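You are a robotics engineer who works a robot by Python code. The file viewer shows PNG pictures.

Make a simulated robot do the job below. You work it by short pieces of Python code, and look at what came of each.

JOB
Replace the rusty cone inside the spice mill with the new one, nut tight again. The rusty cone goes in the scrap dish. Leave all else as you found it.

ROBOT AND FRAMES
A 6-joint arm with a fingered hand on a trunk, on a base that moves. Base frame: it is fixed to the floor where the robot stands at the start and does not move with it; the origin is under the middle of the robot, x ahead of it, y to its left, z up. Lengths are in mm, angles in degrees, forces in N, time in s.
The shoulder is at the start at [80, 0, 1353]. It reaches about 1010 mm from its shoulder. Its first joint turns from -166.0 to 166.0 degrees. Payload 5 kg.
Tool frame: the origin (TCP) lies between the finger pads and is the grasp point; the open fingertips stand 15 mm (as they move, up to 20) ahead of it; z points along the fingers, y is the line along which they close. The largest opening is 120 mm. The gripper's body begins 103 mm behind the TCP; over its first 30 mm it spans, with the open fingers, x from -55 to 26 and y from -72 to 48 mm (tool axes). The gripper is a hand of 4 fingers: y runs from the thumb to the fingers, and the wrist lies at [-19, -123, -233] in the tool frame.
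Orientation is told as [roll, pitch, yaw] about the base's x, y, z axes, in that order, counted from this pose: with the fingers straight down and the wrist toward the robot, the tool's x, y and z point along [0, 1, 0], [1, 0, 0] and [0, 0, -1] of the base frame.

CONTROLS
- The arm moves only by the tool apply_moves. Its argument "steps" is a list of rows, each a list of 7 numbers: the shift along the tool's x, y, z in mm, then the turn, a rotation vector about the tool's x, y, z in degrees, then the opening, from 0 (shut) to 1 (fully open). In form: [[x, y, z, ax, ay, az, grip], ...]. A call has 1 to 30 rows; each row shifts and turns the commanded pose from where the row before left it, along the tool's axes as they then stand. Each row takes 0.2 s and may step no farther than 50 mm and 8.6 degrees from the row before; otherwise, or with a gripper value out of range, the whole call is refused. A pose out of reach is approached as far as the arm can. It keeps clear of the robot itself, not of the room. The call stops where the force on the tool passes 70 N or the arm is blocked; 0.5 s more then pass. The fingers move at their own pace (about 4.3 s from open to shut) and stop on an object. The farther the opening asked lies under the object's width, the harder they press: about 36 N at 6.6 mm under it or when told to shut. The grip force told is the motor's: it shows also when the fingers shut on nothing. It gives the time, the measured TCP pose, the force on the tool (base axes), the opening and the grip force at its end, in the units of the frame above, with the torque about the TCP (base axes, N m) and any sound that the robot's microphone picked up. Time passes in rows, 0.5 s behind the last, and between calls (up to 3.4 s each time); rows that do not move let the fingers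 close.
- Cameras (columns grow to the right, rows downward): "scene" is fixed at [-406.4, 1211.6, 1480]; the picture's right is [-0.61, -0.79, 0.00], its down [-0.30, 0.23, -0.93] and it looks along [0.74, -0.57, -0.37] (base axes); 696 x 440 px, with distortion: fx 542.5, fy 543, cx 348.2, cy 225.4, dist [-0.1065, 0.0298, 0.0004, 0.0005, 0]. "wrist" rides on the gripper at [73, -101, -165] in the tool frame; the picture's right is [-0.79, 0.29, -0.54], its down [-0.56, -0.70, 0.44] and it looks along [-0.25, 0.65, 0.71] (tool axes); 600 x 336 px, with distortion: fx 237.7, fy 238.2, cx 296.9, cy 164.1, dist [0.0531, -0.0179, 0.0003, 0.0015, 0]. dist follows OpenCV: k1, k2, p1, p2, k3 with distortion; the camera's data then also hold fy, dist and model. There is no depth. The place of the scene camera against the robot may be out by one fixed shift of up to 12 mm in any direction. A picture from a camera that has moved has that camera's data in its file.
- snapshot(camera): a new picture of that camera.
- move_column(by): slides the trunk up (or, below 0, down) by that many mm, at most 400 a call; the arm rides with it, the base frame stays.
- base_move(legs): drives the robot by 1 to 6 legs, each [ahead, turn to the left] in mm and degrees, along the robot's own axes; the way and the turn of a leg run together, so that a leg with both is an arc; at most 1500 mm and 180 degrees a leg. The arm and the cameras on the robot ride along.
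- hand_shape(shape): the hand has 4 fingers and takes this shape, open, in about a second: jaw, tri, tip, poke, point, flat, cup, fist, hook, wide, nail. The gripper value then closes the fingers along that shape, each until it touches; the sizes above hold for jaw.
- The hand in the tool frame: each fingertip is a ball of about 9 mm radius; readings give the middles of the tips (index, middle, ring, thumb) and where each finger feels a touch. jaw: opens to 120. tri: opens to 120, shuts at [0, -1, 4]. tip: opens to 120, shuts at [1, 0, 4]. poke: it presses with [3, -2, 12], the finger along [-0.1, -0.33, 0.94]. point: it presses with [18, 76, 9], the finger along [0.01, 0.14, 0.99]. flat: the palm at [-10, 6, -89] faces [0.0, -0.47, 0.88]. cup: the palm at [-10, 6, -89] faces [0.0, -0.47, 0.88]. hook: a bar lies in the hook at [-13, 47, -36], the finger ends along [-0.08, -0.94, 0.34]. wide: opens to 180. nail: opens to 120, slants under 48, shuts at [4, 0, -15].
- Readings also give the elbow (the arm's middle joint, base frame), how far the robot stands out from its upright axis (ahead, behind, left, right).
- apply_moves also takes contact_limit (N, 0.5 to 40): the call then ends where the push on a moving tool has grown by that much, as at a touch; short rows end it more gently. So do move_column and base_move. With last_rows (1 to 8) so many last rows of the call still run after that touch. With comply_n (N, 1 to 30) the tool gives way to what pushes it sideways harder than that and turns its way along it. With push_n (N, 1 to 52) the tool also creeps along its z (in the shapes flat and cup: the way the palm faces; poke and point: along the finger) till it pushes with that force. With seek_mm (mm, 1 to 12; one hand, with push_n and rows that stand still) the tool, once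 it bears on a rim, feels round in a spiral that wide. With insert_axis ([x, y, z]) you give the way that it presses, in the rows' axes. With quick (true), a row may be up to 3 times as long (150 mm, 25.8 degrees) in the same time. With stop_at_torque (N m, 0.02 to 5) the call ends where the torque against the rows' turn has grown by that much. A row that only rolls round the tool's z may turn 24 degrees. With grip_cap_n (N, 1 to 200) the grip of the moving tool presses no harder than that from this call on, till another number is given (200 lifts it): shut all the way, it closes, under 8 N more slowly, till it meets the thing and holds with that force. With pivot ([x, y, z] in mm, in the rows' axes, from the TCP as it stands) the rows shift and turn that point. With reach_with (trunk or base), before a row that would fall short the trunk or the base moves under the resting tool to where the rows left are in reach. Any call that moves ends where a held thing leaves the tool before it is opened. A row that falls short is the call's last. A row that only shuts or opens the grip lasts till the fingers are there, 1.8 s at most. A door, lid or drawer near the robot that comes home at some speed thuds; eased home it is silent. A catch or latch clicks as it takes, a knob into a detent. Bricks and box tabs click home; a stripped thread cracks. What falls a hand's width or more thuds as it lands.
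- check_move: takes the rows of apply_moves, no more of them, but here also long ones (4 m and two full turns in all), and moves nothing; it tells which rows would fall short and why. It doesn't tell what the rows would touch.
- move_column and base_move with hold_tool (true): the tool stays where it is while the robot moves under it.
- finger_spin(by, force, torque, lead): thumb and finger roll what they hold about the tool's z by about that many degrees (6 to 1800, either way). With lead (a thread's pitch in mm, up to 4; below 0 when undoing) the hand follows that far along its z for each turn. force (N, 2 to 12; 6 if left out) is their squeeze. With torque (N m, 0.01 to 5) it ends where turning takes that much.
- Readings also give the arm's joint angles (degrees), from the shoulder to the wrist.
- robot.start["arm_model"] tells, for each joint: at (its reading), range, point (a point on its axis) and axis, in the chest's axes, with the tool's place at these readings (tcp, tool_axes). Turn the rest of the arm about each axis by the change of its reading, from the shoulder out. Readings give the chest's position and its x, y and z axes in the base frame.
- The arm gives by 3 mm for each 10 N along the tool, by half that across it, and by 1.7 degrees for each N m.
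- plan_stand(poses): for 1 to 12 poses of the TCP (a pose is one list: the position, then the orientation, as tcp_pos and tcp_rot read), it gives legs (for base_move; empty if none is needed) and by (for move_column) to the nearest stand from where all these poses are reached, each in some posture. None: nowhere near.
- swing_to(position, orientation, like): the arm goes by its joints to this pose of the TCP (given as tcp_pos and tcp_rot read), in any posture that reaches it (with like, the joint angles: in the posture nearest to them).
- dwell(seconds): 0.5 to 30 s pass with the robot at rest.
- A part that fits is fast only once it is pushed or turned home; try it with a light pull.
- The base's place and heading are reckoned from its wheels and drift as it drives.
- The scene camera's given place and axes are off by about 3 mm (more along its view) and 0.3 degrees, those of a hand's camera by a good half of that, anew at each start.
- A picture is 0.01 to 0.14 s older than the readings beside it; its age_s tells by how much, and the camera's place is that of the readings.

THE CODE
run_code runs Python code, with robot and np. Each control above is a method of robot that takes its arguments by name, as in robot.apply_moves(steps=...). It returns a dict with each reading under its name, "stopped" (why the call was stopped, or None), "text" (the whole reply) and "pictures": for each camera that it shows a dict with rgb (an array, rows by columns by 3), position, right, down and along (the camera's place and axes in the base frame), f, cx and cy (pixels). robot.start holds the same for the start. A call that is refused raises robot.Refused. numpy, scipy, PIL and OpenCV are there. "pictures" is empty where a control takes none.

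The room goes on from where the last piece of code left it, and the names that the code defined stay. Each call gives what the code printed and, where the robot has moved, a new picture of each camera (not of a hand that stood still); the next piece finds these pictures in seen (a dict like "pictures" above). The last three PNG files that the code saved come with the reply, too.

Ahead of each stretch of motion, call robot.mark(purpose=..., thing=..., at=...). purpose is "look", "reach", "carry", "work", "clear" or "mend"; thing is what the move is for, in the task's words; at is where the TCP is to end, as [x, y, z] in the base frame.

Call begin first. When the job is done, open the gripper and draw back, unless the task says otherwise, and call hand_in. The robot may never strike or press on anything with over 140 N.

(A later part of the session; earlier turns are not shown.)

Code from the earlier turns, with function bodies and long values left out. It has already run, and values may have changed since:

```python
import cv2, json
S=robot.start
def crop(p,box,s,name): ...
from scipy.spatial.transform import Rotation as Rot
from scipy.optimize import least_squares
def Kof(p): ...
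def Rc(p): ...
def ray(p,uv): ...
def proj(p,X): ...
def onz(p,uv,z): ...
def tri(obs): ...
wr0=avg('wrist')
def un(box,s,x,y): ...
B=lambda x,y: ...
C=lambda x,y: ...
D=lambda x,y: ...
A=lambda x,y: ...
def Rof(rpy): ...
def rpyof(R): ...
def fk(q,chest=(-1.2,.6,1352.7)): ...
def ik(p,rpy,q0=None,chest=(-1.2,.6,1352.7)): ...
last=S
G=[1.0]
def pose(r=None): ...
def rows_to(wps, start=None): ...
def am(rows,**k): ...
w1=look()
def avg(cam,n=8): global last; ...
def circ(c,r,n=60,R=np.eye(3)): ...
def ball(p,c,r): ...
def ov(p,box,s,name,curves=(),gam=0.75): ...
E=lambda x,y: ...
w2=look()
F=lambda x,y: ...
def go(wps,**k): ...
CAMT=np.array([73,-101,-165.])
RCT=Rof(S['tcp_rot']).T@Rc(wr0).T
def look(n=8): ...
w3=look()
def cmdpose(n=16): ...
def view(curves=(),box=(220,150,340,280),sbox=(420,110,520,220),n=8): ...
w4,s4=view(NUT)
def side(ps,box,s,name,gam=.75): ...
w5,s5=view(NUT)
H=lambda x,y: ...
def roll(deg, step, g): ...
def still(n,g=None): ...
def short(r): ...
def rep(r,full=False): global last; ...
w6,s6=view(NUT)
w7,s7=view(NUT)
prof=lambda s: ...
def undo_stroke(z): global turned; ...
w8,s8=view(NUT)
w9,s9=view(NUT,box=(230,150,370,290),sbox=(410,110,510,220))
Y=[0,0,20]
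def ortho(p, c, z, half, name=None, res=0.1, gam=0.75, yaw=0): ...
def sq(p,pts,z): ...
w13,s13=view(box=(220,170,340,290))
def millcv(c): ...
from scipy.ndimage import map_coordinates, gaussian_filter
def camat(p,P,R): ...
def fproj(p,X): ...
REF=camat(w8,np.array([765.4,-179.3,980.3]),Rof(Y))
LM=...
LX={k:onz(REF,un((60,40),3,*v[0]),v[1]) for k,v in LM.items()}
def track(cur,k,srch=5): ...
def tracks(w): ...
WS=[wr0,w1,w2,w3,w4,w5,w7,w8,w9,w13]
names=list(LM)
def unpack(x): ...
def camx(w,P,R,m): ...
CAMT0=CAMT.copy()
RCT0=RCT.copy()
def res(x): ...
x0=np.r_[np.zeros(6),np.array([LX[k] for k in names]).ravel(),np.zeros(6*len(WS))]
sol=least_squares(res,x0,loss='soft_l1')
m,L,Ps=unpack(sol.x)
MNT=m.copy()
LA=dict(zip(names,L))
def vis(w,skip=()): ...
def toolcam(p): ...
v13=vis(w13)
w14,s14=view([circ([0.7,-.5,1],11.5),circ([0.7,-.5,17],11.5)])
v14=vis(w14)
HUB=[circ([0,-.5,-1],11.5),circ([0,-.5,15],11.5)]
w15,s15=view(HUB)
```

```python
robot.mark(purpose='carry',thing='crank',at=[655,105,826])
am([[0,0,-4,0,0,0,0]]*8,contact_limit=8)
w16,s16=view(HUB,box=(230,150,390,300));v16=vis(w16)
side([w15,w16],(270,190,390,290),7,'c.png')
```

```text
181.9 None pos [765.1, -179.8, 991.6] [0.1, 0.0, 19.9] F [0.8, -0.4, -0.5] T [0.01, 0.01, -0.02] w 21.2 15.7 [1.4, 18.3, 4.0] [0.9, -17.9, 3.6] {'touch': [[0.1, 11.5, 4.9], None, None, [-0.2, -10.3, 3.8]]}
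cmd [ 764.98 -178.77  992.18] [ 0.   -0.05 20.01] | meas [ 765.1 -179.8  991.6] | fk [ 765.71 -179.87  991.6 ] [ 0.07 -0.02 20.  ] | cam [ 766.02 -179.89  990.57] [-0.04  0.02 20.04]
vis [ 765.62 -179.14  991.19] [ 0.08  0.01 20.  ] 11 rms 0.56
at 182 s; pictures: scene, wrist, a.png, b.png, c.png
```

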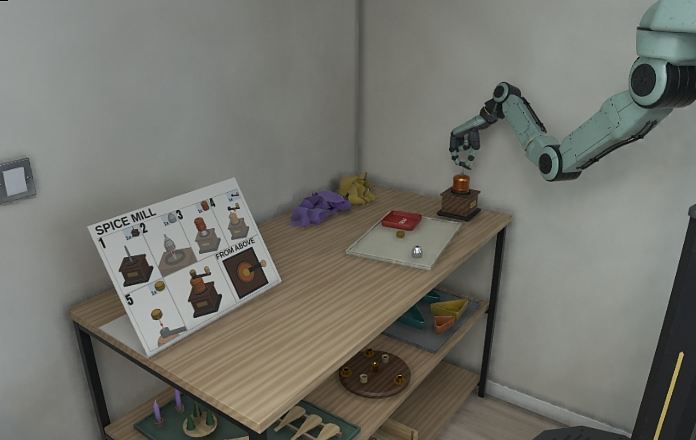

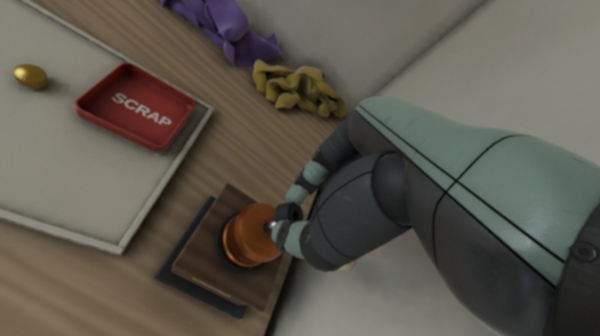

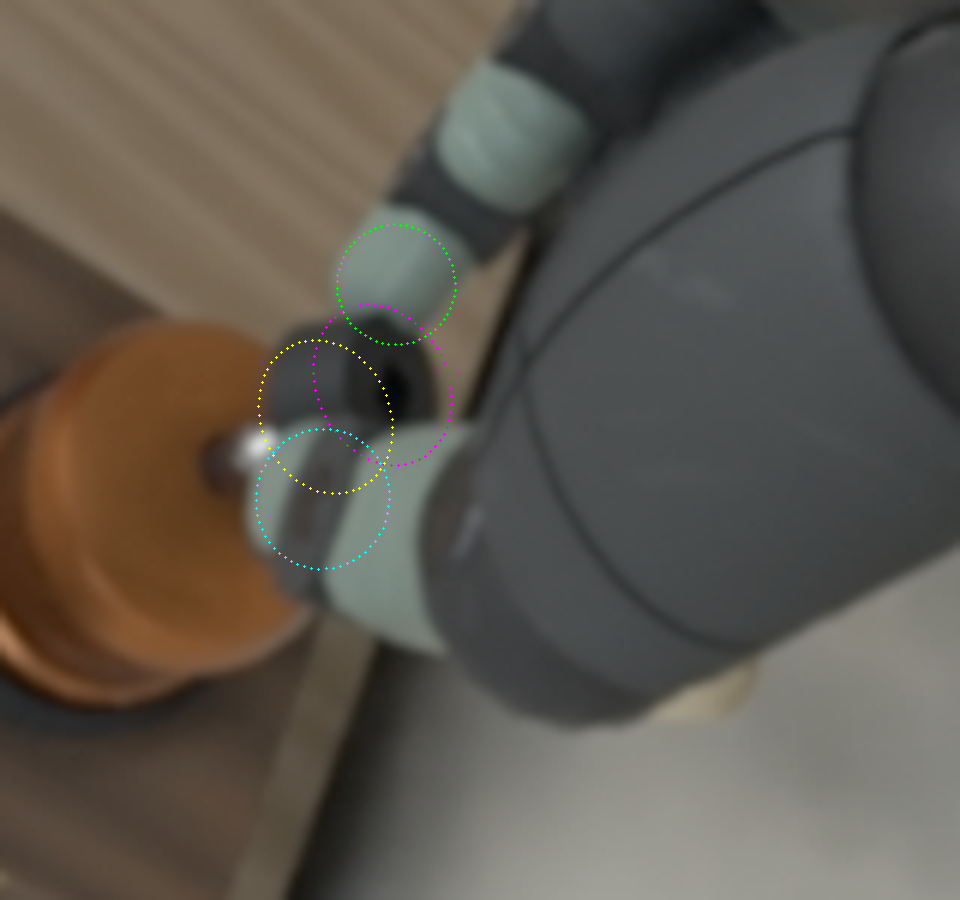

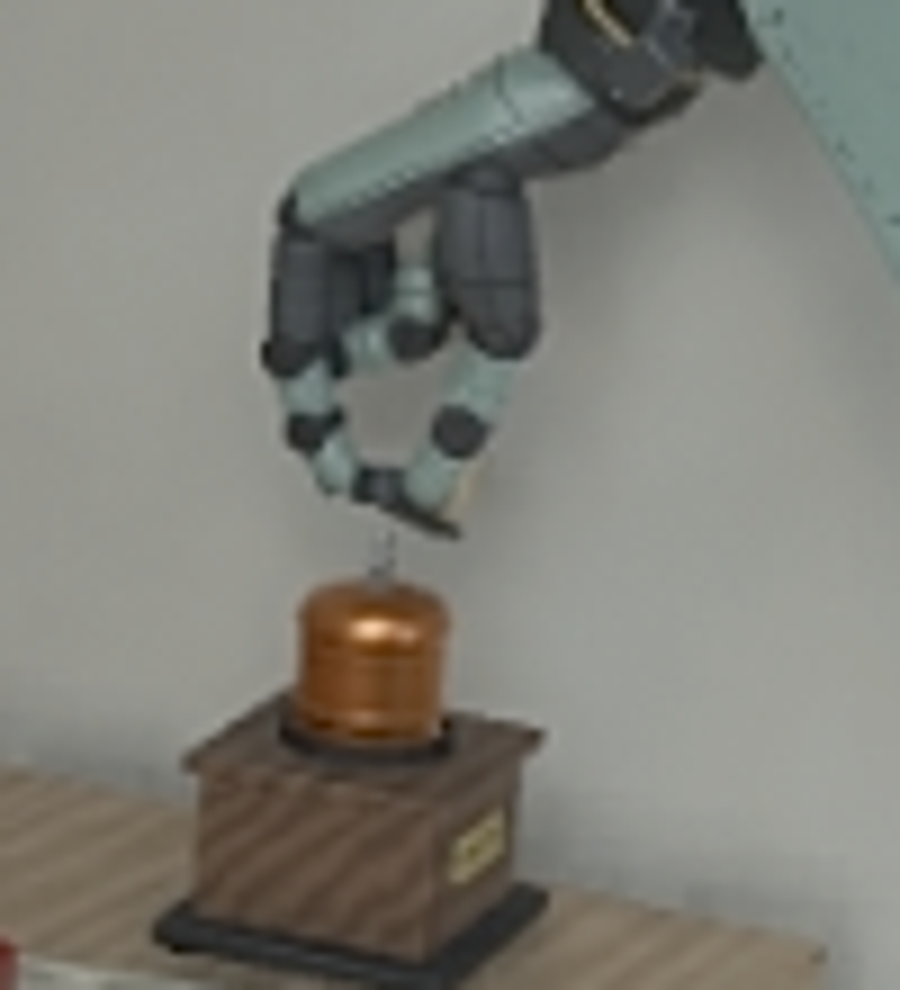

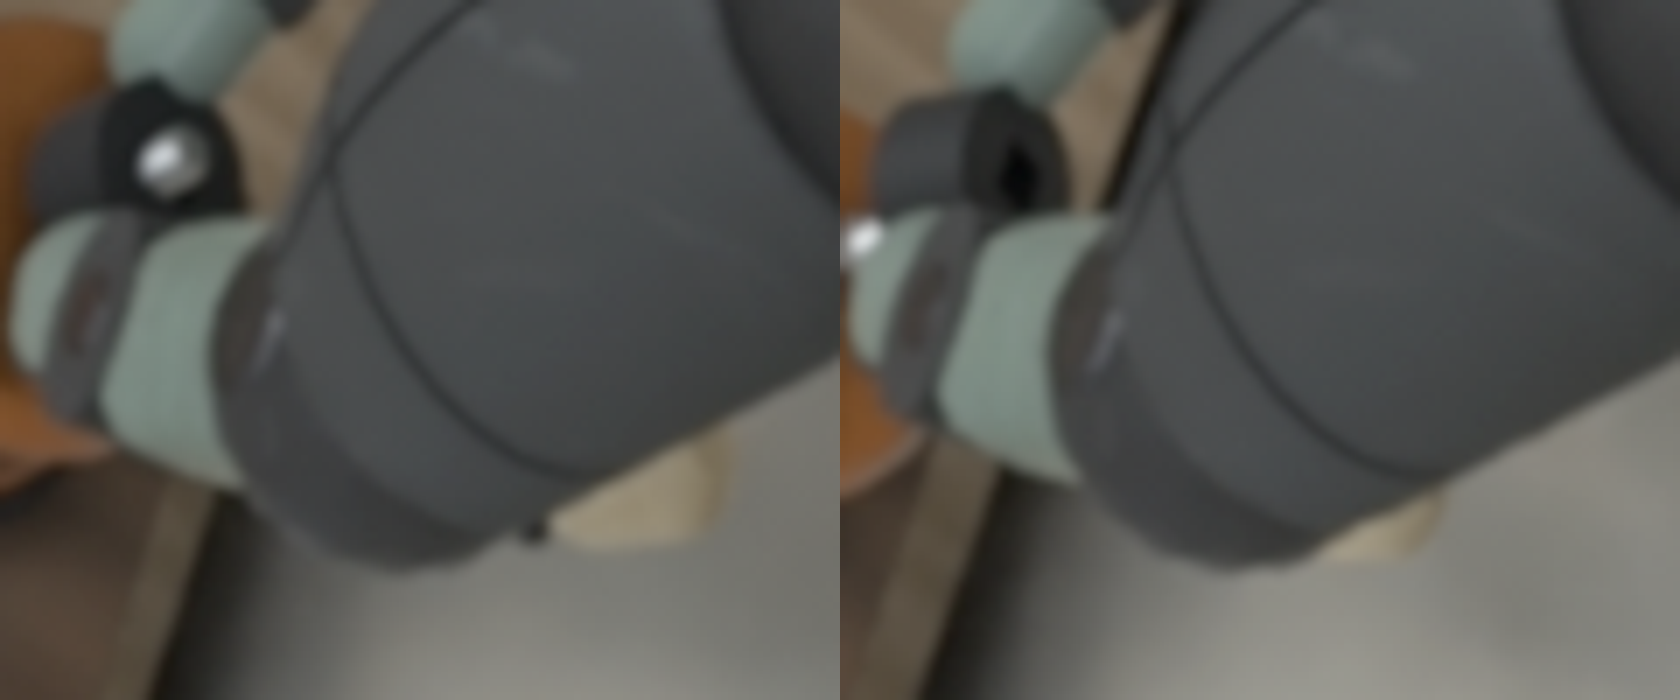

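```python
s17=avg('scene',4);w17=avg('wrist',6)
side([s9,s16,s17],(445,140,485,195),13,'a.png');side([w16,w17],(270,190,390,290),7,'b.png')
def crank(c,yaw,tilt):
    # c: point on the hub's axis at its top face; tilt: knob end down
    R=Rot.from_euler('xz',[tilt,yaw],degrees=True).as_matrix();t=np.linspace(10,76,30)
    cs=[circ([0,0,0],11.2),circ([0,0,-16],11.2),np.r_[np.c_[0*t+6,-t,0*t-6],np.c_[0*t-6,-t,0*t-6]],circ([0,-70,15],12),circ([0,-70,24],9)]
    return [q@R.T+c for q in cs]
v6=dict(w6);v6.update(camx(w6,w6['P'],w6['R'],MNT));v5=vis(w5)
ov(v6,(230,120,330,250),8,'c.png',crank(np.array([764.5,-179,961]),20,0))
```

```text
vis [ 766.26 -178.61  976.34] [ 0.2   0.87 50.12] 7 rms 1.22
at 182 s; pictures: a.png, b.png, c.png
```

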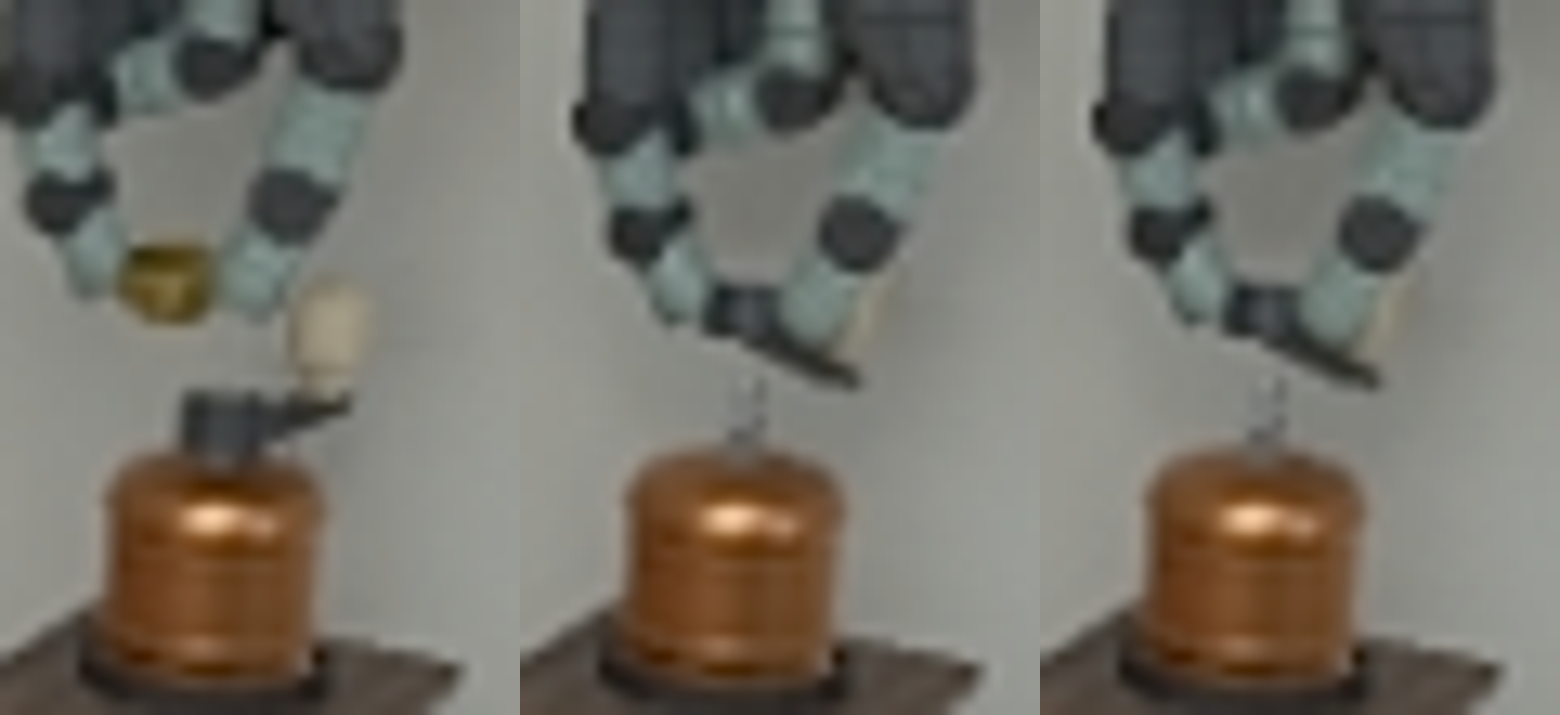

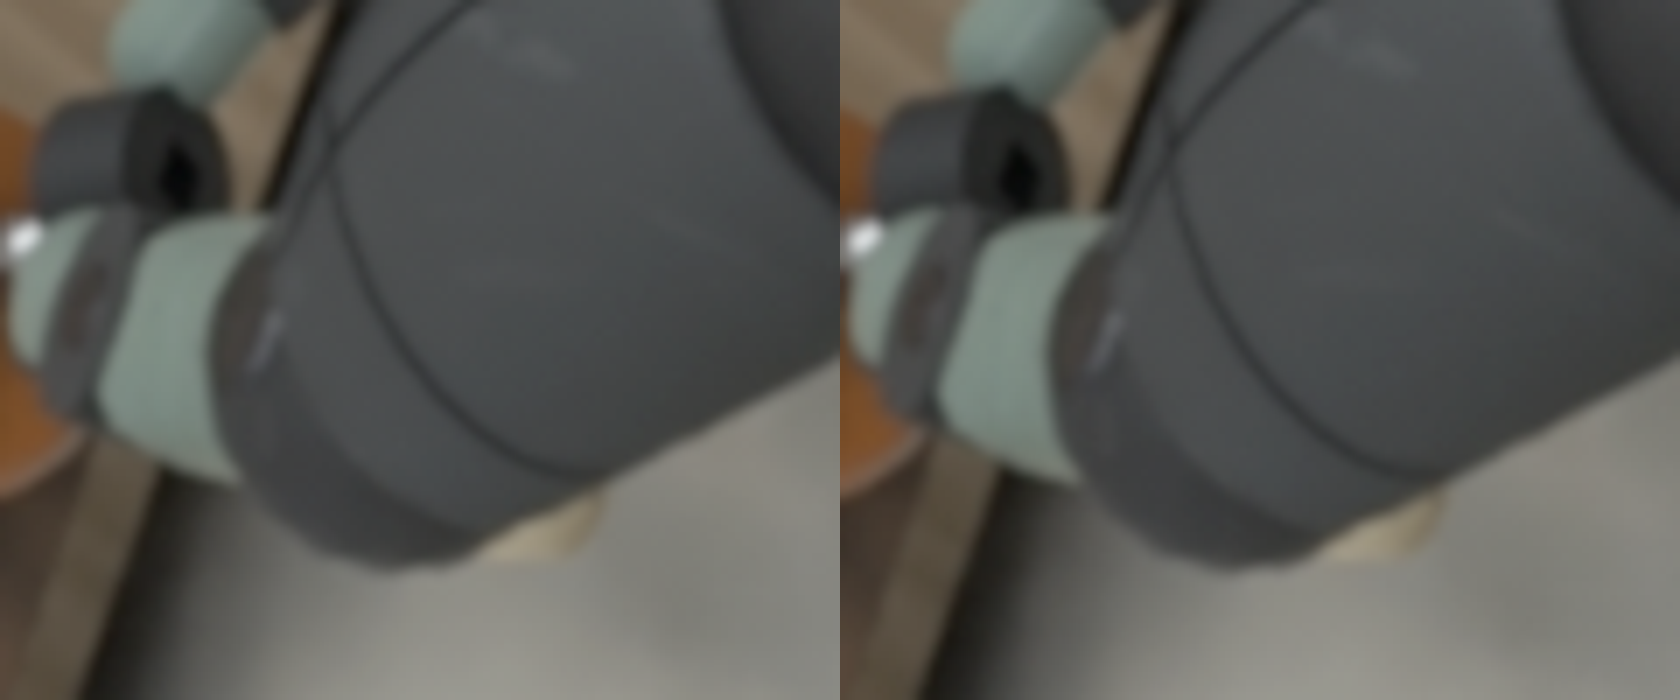

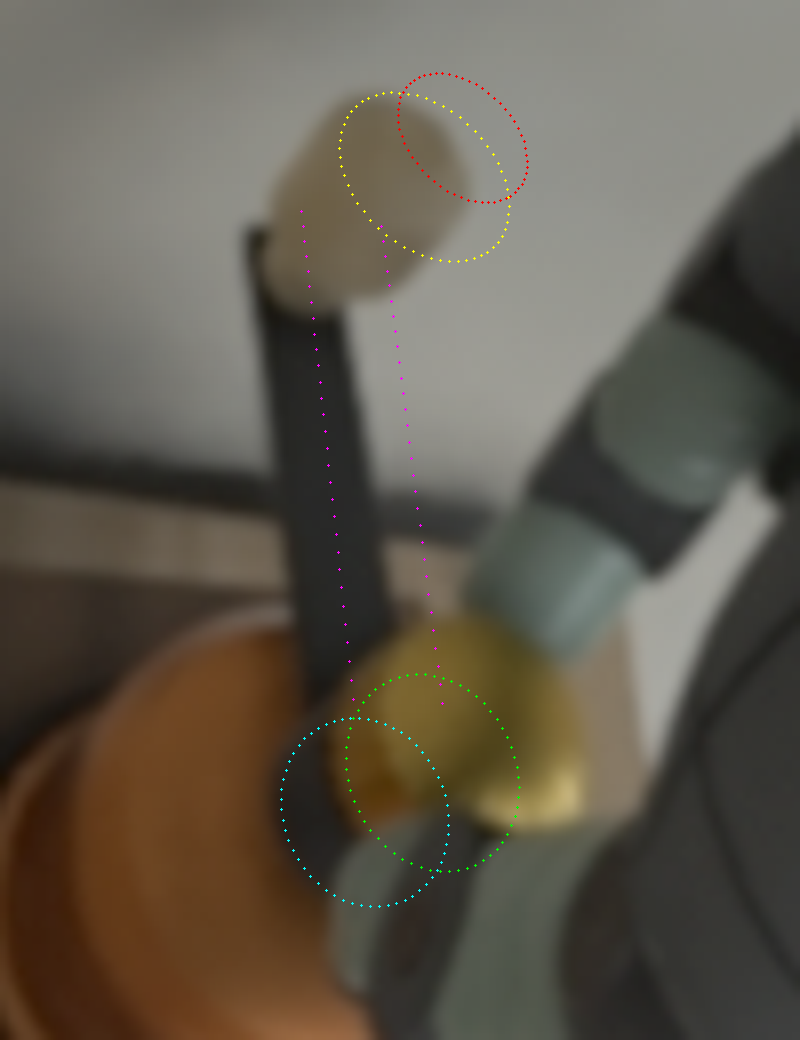

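```python
robot.mark(purpose='carry',thing='crank',at=[647,110,826])
go([([735,-186,1012],Y,0,20),([690,-165,1012],Y,0,26),([665,-60,975],Y,0,38),([650,80,920],Y,0,40),([647,110,900],Y,0,20)])
w18,s18=view(HUB,box=(230,150,390,300),sbox=(370,170,470,270))
```

```text
185.3 None pos [648.0, 112.5, 900.1] [0.1, 0.1, 19.9] F [-0.6, 0.2, -0.1] T [0.03, 0.06, -0.01] w 21.2 16.2 [1.4, 18.3, 4.0] [0.9, -17.9, 3.6] {'touch': [[0.5, 12.8, 5.3], None, None, [-0.5, -10.7, 4.4]]}
cmd [646.69 110.01 900.25] [ 0.04  0.03 20.03] | meas [648.  112.5 900.1] | fk [646.87 111.54 901.14] [ 0.08  0.09 20.02] | cam [645.95 110.21 898.8 ] [-0.1  -0.03 20.  ]
at 185 s; pictures: scene, wrist, a.png, b.png
```

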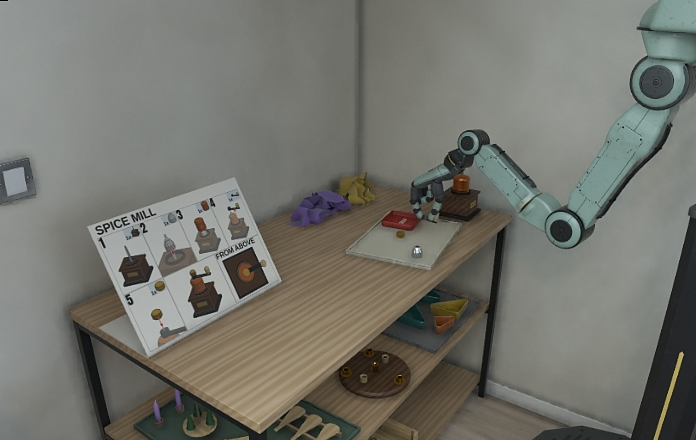

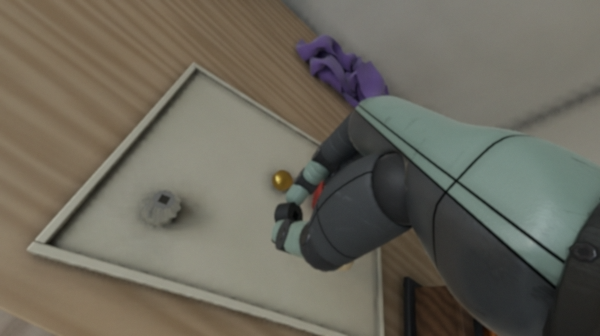

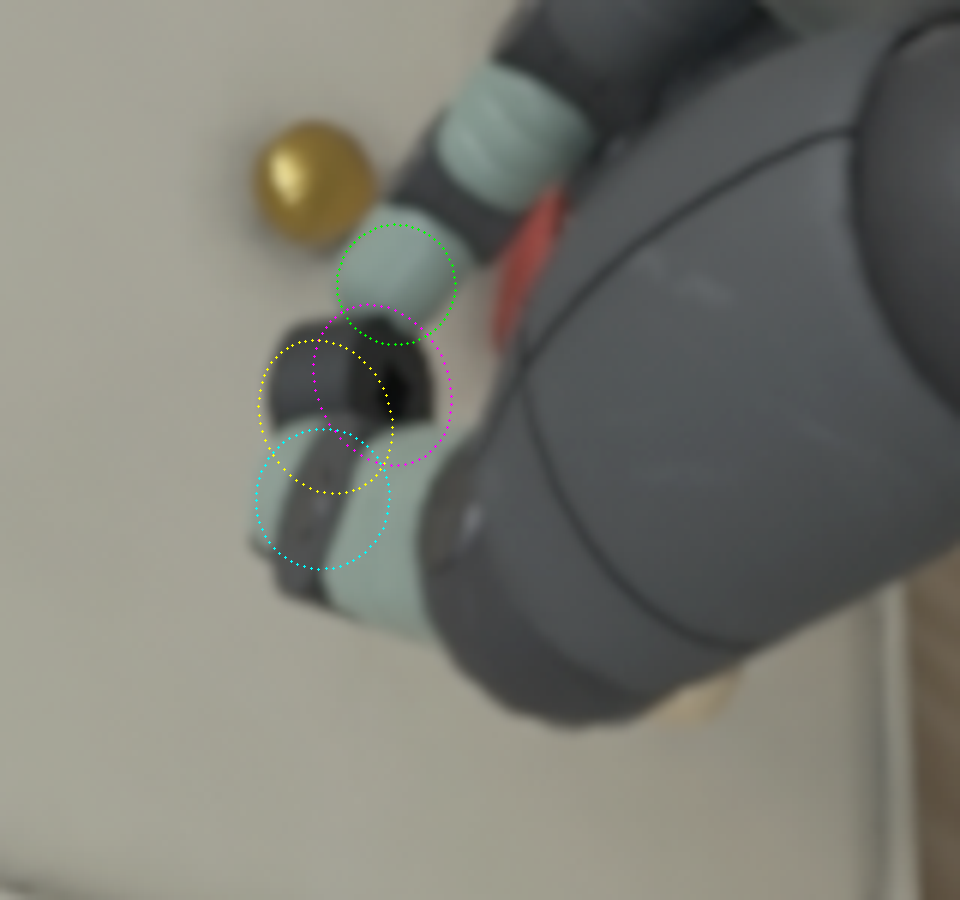

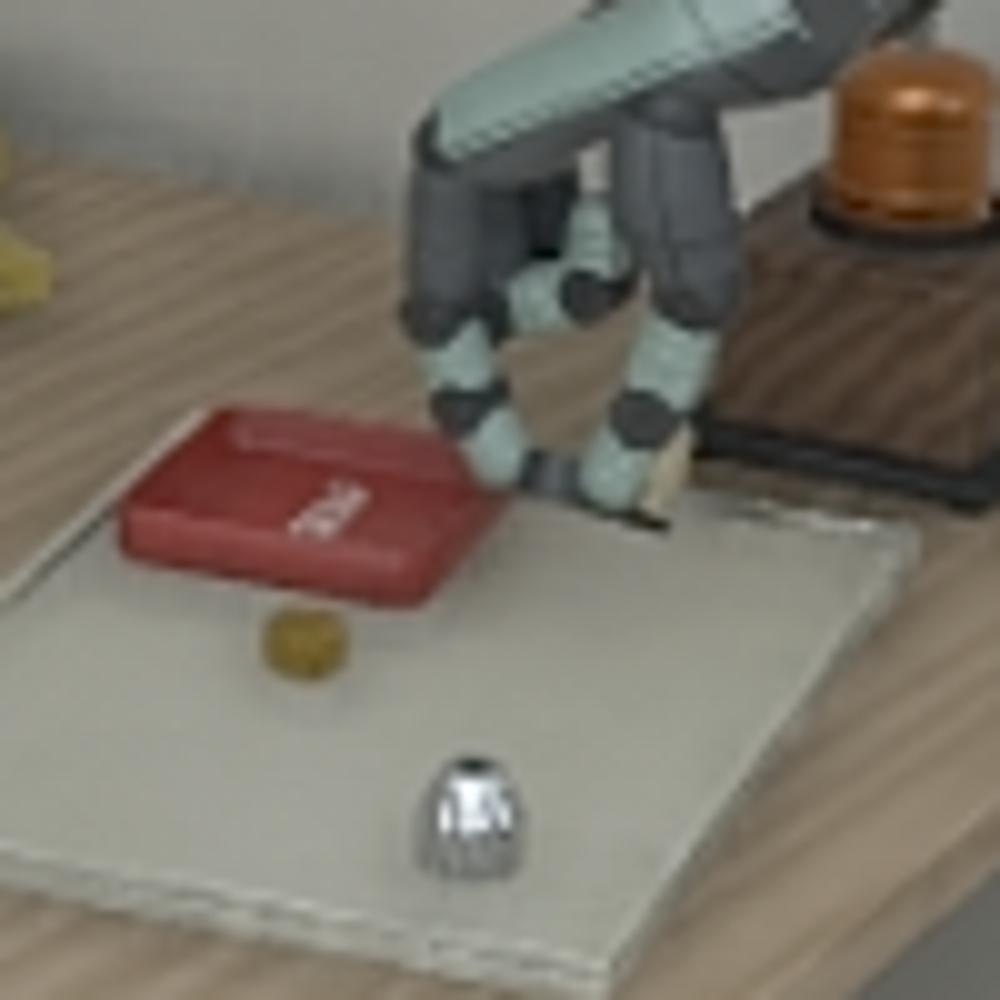

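```python
go([([647,110,858],Y,0,15),([647,110,832],Y,0,6)])
go([([647,110,818],Y,0,2.5)],contact_limit=3.0)
w19,s19=view(HUB,box=(230,150,390,300),sbox=(370,170,470,270))
side([w15,w19],(270,190,390,290),7,'c.png')
```

```text
187.1 None pos [645.9, 110.4, 830.1] [0.0, 0.1, 19.9] F [0.1, 0.4, 0.0] T [-0.04, 0.01, 0.01] w 19.4 16.1 [3.1, 17.1, 3.9] [1.5, -18.3, 2.9] {'touch': [[0.9, 11.1, 5.4], None, None, [-0.6, -10.9, 2.8]]}
188.8 stopped in row 6: the force on the tool changed by as much as was asked; the commanded pose now lies on the row's line, as far along as the tool got pos [647.7, 109.2, 823.8] [0.0, 0.0, 19.9] F [0.1, 0.4, 0.0] T [-0.01, -0.04, 0.05] w 19.3 15.7 [3.1, 17.1, 3.9] [1.5, -18.3, 2.9] {'touch': [[0.5, 10.7, 4.3], None, None, [0.7, -11.0, 3.1]], 'stopped in row 6': "the force on the tool changed by as much as was asked; the commanded pose now lies on the row's line, as far along as the tool got"}
cmd [646.9  109.77 823.44] [-0.01  0.05 19.92] | meas [647.7 109.2 823.8] | fk [647.96 109.75 823.77] [-0.09 -0.04 20.08] | cam [646.12 109.04 823.4 ] [-0.15 -0.04 20.  ]
at 189 s; pictures: scene, wrist, a.png, b.png, c.png
```

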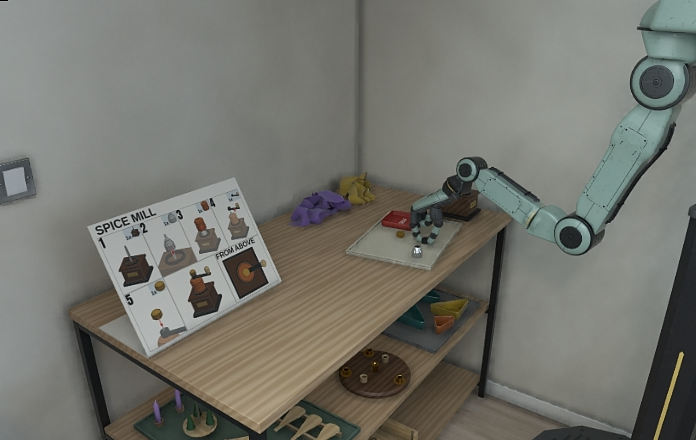

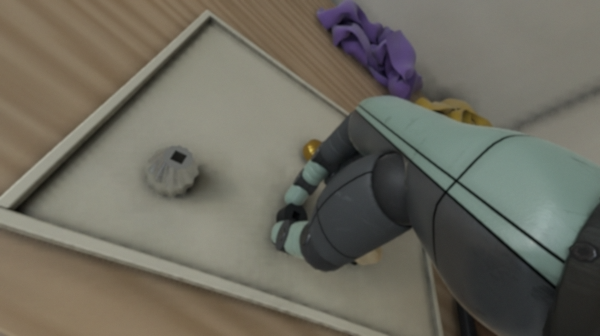

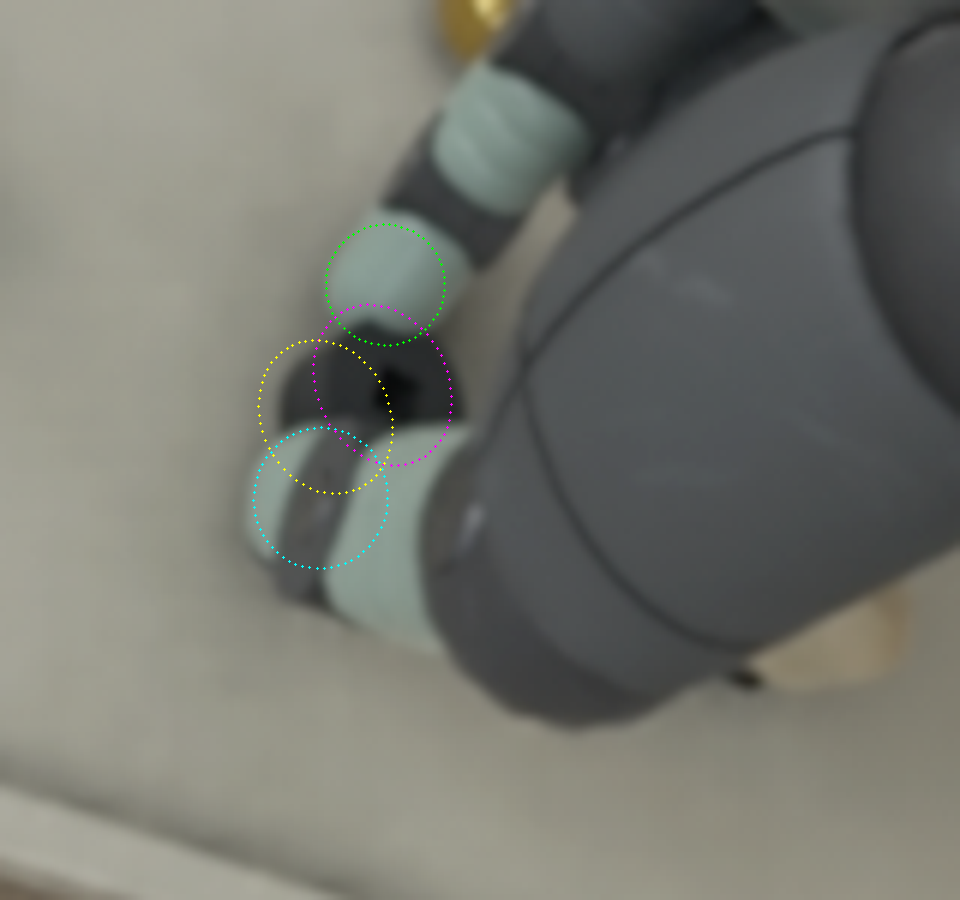

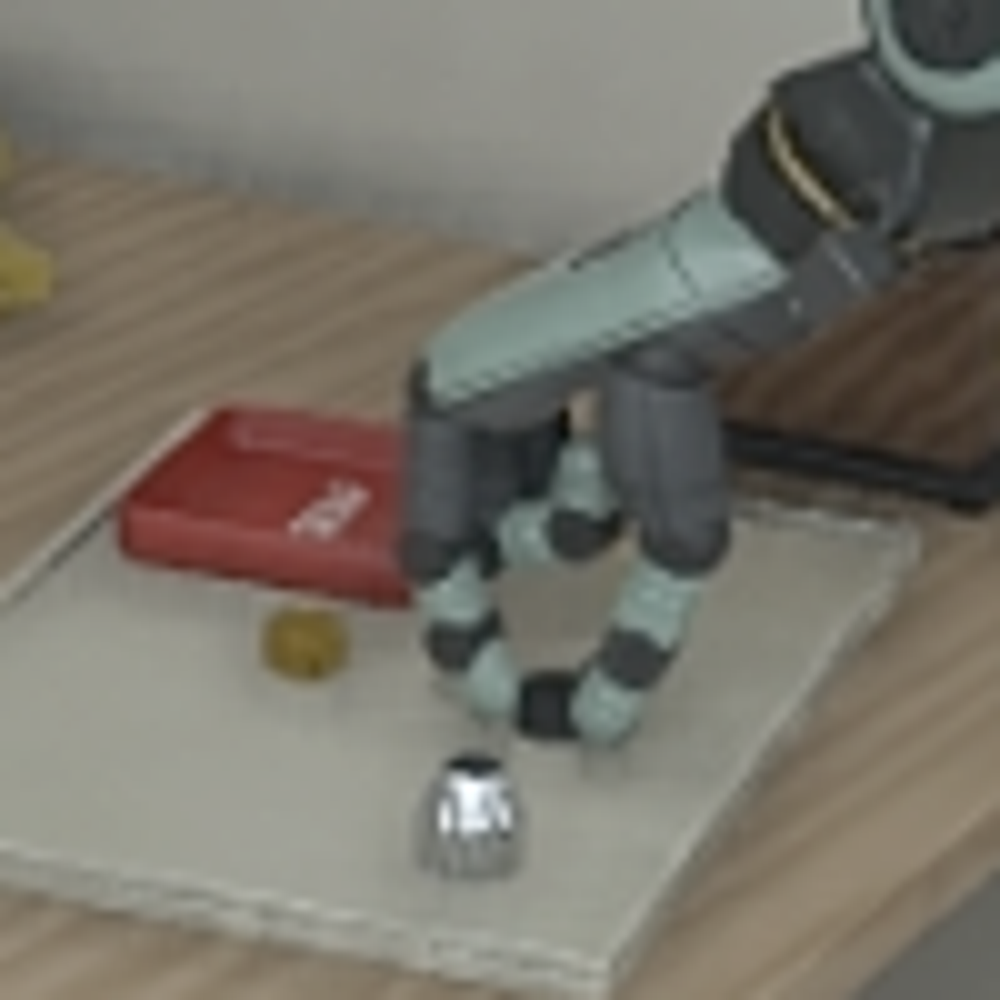

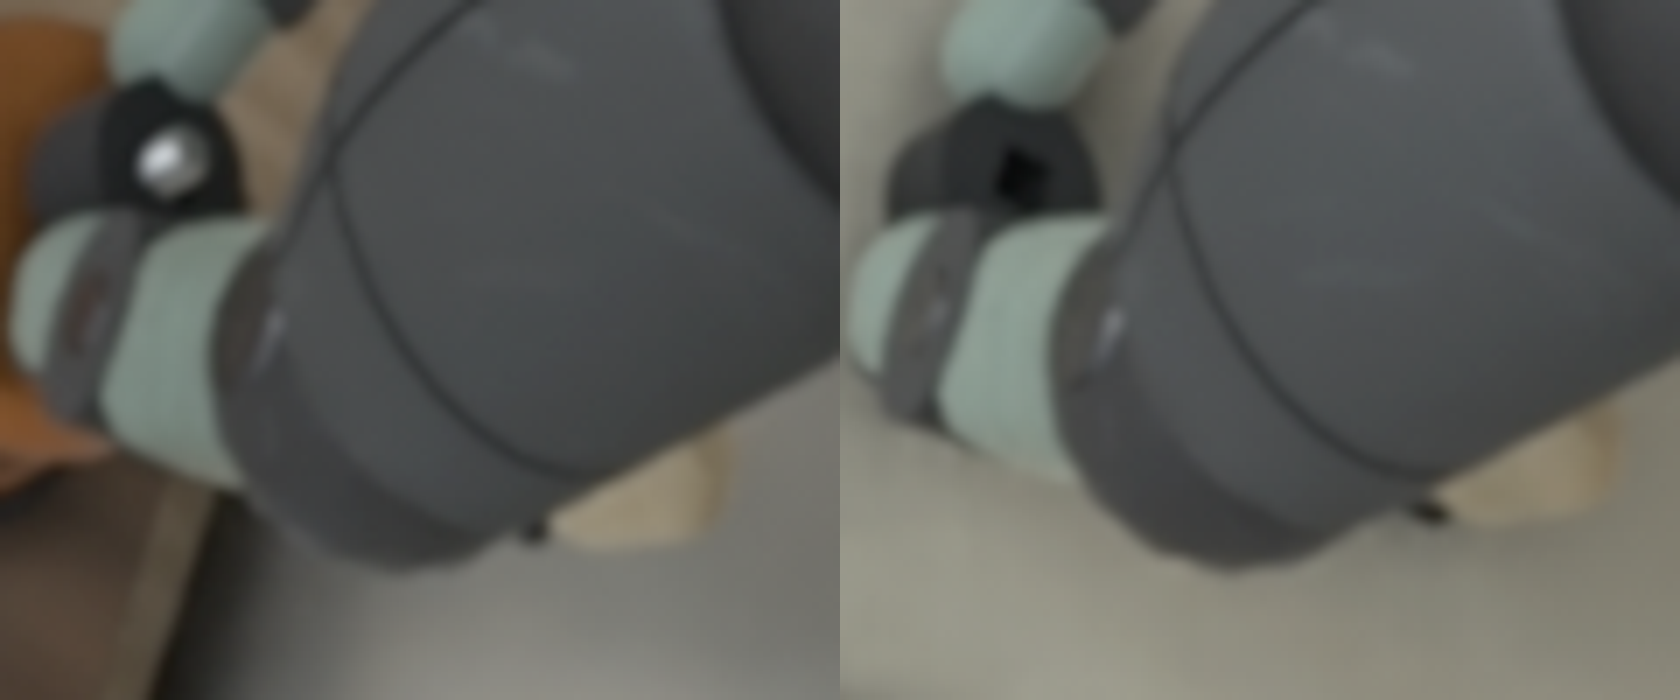

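```python
robot.mark(purpose='clear',thing='crank',at=[650,100,900])
am(still(1,38/120))
w20=look()
go([([647,110,850],Y,38,13),([650,105,900],Y,60,26)])
w21=look()
robot.mark(purpose='reach',thing='housing',at=[765,-179,925])
rep(robot.hand_shape(shape='tri'));G[0]=1.0
print(last['fingertips'])
go([([690,20,975],Y,82,42),([750,-140,1000],Y,82,42),([764.5,-179,992],Y,82,15)])
print(last['fingertips'])
def view(curves=(),box=(220,150,340,280),sbox=(420,110,520,220),n=8):
    w=look(n); s=avg('scene',3); t=toolcam(w); ft=w['ft']
    ov(t,box,1000//max(box[2]-box[0],box[3]-box[1]),'a.png',[np.r_[ball(t,ft[0],9),ball(t,ft[1],9)],ball(t,ft[3],9)]+list(curves))
    ov(s,sbox,1000//max(sbox[2]-sbox[0],sbox[3]-sbox[1]),'b.png'); return w,s
w22,s22=view(box=(210,150,360,300));v22=vis(w22)
side([w20,w21],(240,190,390,300),6,'c.png')
```

```text
190.5 None pos [647.8, 109.1, 823.8] [0.0, 0.0, 19.9] F [-0.09, 0.15, 0.66] T [0.0, -0.02, 0.0] w 44.4 0.1 [0.1, 32.6, 5.3] [1.0, -30.4, 3.2] {'touch': [[3.5, 35.5, 14.5], None, None, None]}
cmd [647.06 109.86 823.51] [ 0.05  0.09 19.92] | meas [647.8 109.1 823.8] | fk [647.86 109.16 823.74] [ 0.02  0.03 20.03] | cam [646.42 108.84 823.5 ] [-0.09 -0.02 19.98]
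191.9 None pos [651.5, 103.7, 899.4] [0.0, -0.1, 19.9] F [0.6, -0.5, 0.2] T [-0.02, 0.01, -0.01] w 58.3 0.1 [-0.1, 38.7, 5.2] [0.3, -39.5, 2.9] {}
cmd [650.21 104.98 899.82] [ 0.03  0.01 19.96] | meas [651.5 103.7 899.4] | fk [650.61 103.51 899.67] [-0.03 -0.01 19.97] | cam [650.69 104.04 897.78] [-0.12 -0.01 20.07]
192.8 None pos [651.4, 104.0, 899.1] [0.0, 0.0, 19.9] F [0.0, 0.4, 0.5] T [0.05, -0.05, 0.01] w 110.4 0.0 [10.7, 68.9, 4.2] [-0.5, -69.2, 2.2] {}
[[10.7, 68.9, 4.2], [-12.1, 64.1, 4.9], [-32.7, -8.3, -64.6], [-0.5, -69.2, 2.2]]
195.7 None pos [762.4, -179.1, 991.9] [0.1, 0.0, 19.9] F [1.0, -0.2, -0.1] T [0.03, 0.02, -0.02] w 81.5 0.1 [11.2, 50.3, 5.6] [0.0, -51.0, 3.5] {}
[[11.2, 50.3, 5.6], [-12.3, 51.1, 3.8], [-33.4, -8.3, -66.1], [0.0, -51.0, 3.5]]
cmd [ 763.31 -179.74  991.74] [-0.04  0.11 20.04] | meas [ 762.4 -179.1  991.9] | fk [ 762.12 -179.31  993.14] [ 0.17  0.05 20.04] | cam [ 760.72 -179.39  991.07] [-0.01 -0.14 20.1 ]
vis [ 761.97 -178.94  992.39] [ 0.14  0.03 20.06] 11 rms 0.73
at 196 s; pictures: scene, wrist, a.png, b.png, c.png
```

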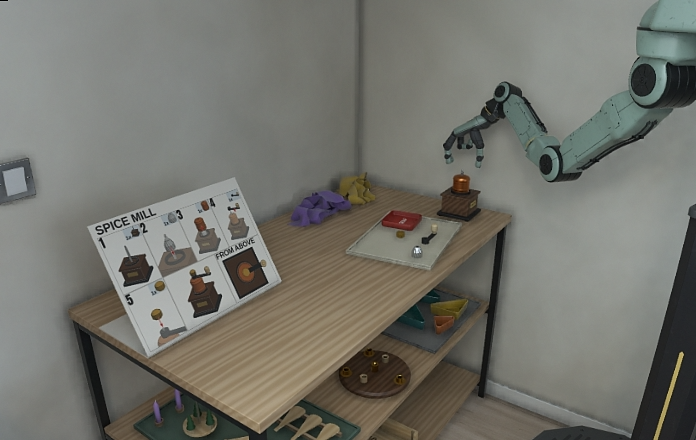

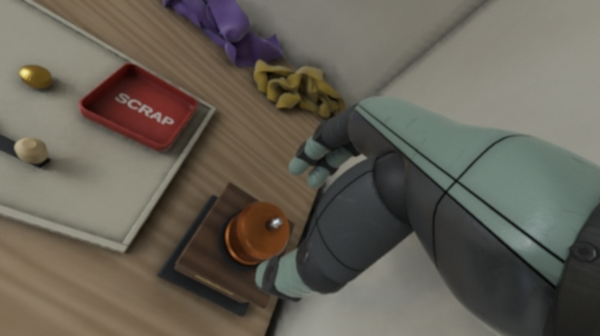

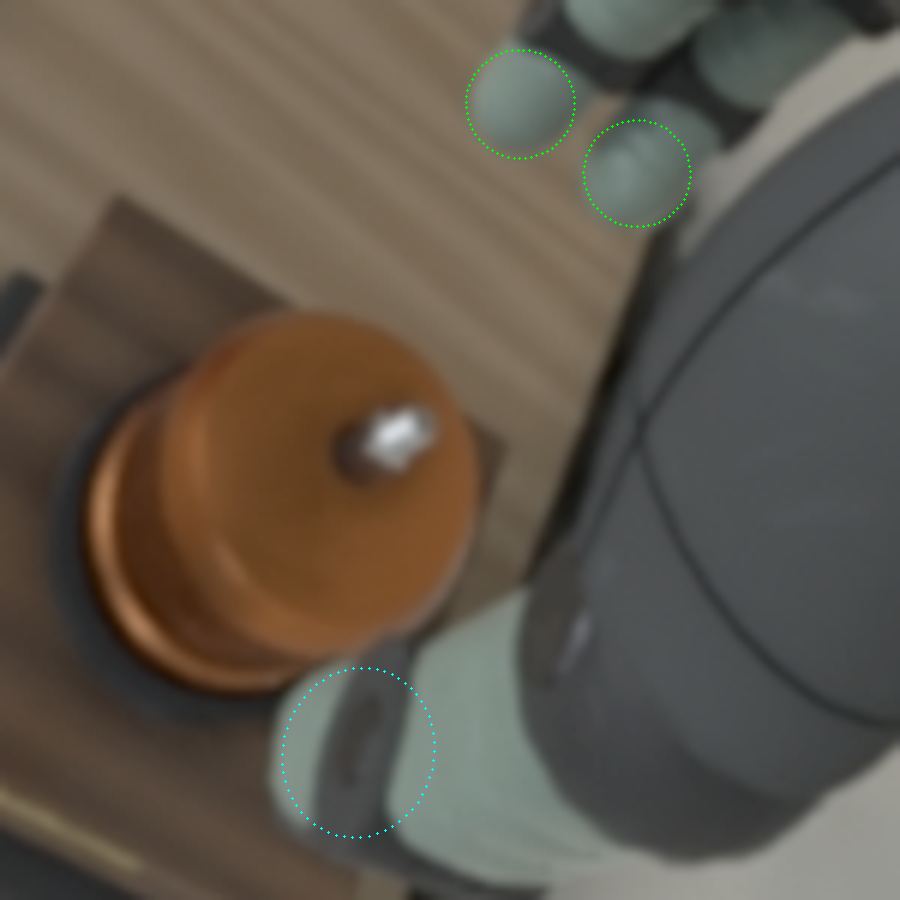

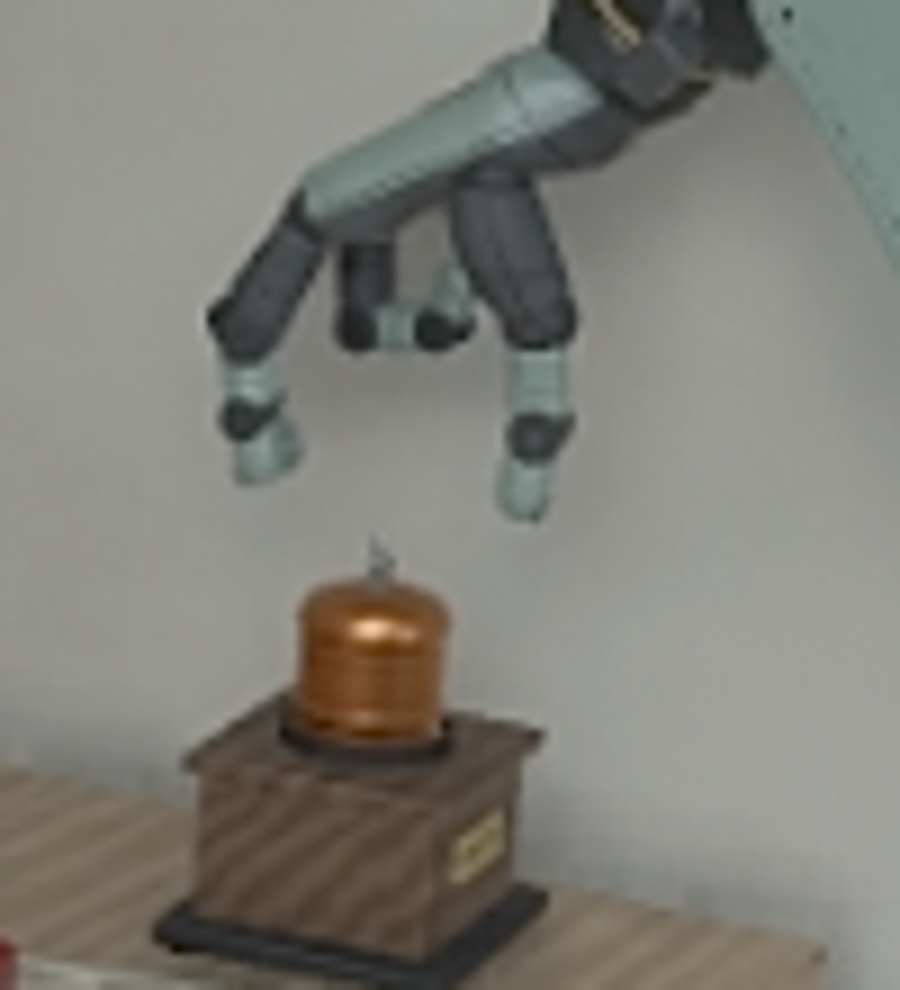

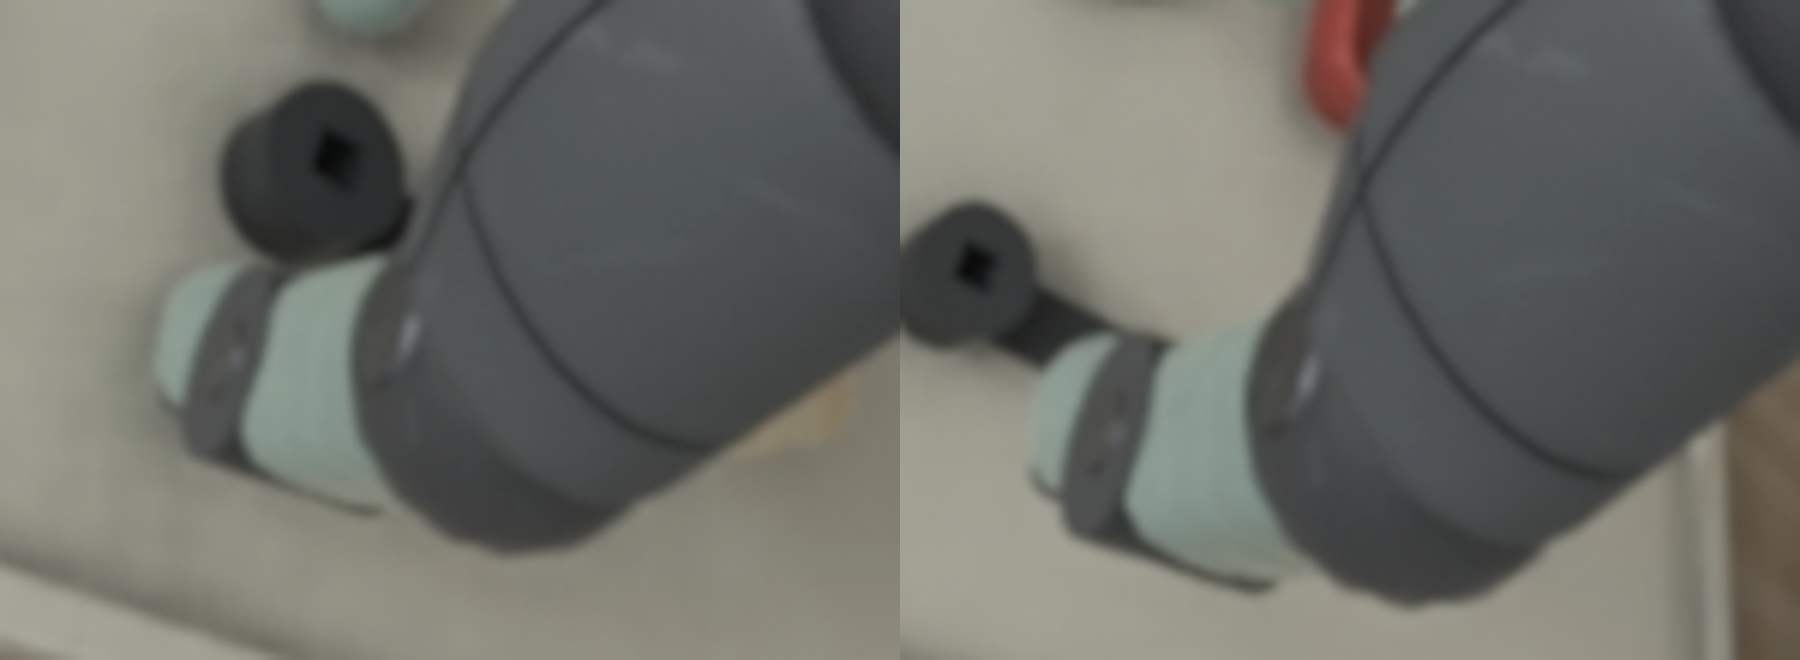

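```python
go([([763.9,-179.5,960],Y,78,16),([763.9,-179.5,928],Y,72,9)])
w23=look();v23=vis(w23)
HOU=[circ([0,1,-7],27.5),circ([0,1,35],28.5),circ([0,1,-17],5),circ([0,1,-38],3)]
t=toolcam(w23);ov(t,(220,150,360,290),7,'c.png',HOU)
am(still(4,0),grip_cap_n=12)
w24,s24=view(HOU,box=(220,150,360,290));v24=vis(w24)
```

```text
197.3 None pos [764.7, -178.9, 926.6] [0.1, 0.0, 19.9] F [-1.0, 1.2, -0.7] T [-0.01, 0.01, 0.01] w 73.5 0.0 [11.1, 44.6, 5.0] [0.0, -46.9, 4.3] {}
cmd [ 764.31 -179.7   928.11] [-0.19 -0.12 19.97] | meas [ 764.7 -178.9  926.6] | fk [ 764.26 -179.33  926.84] [ 0.09  0.08 20.  ] | cam [ 764.62 -180.09  925.87] [-0.05  0.13 20.04]
vis [ 764.62 -178.87  927.06] [ 0.12  0.04 20.  ] 9 rms 1.08
199.7 None pos [764.9, -179.0, 926.7] [0.0, 0.0, 19.9] F [0.43, 0.12, -0.02] T [0.0, -0.02, 0.0] w 48.0 11.8 [10.3, 32.9, 4.8] [1.7, -35.2, 2.9] {'touch': [[10.0, 24.9, 4.5], [-10.2, 27.2, 5.0], None, [-0.8, -26.9, 3.1]]}
cmd [ 764.48 -179.62  928.11] [-0.09 -0.05 19.96] | meas [ 764.9 -179.   926.7] | fk [ 764.69 -179.1   927.71] [ 0.09 -0.05 20.04] | cam [ 764.62 -180.46  925.9 ] [-0.09  0.05 20.04]
vis [ 765.   -178.88  927.24] [ 0.04  0.   20.03] 9 rms 0.99
at 200 s; pictures: scene, wrist, c.png, a.png, b.png
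```

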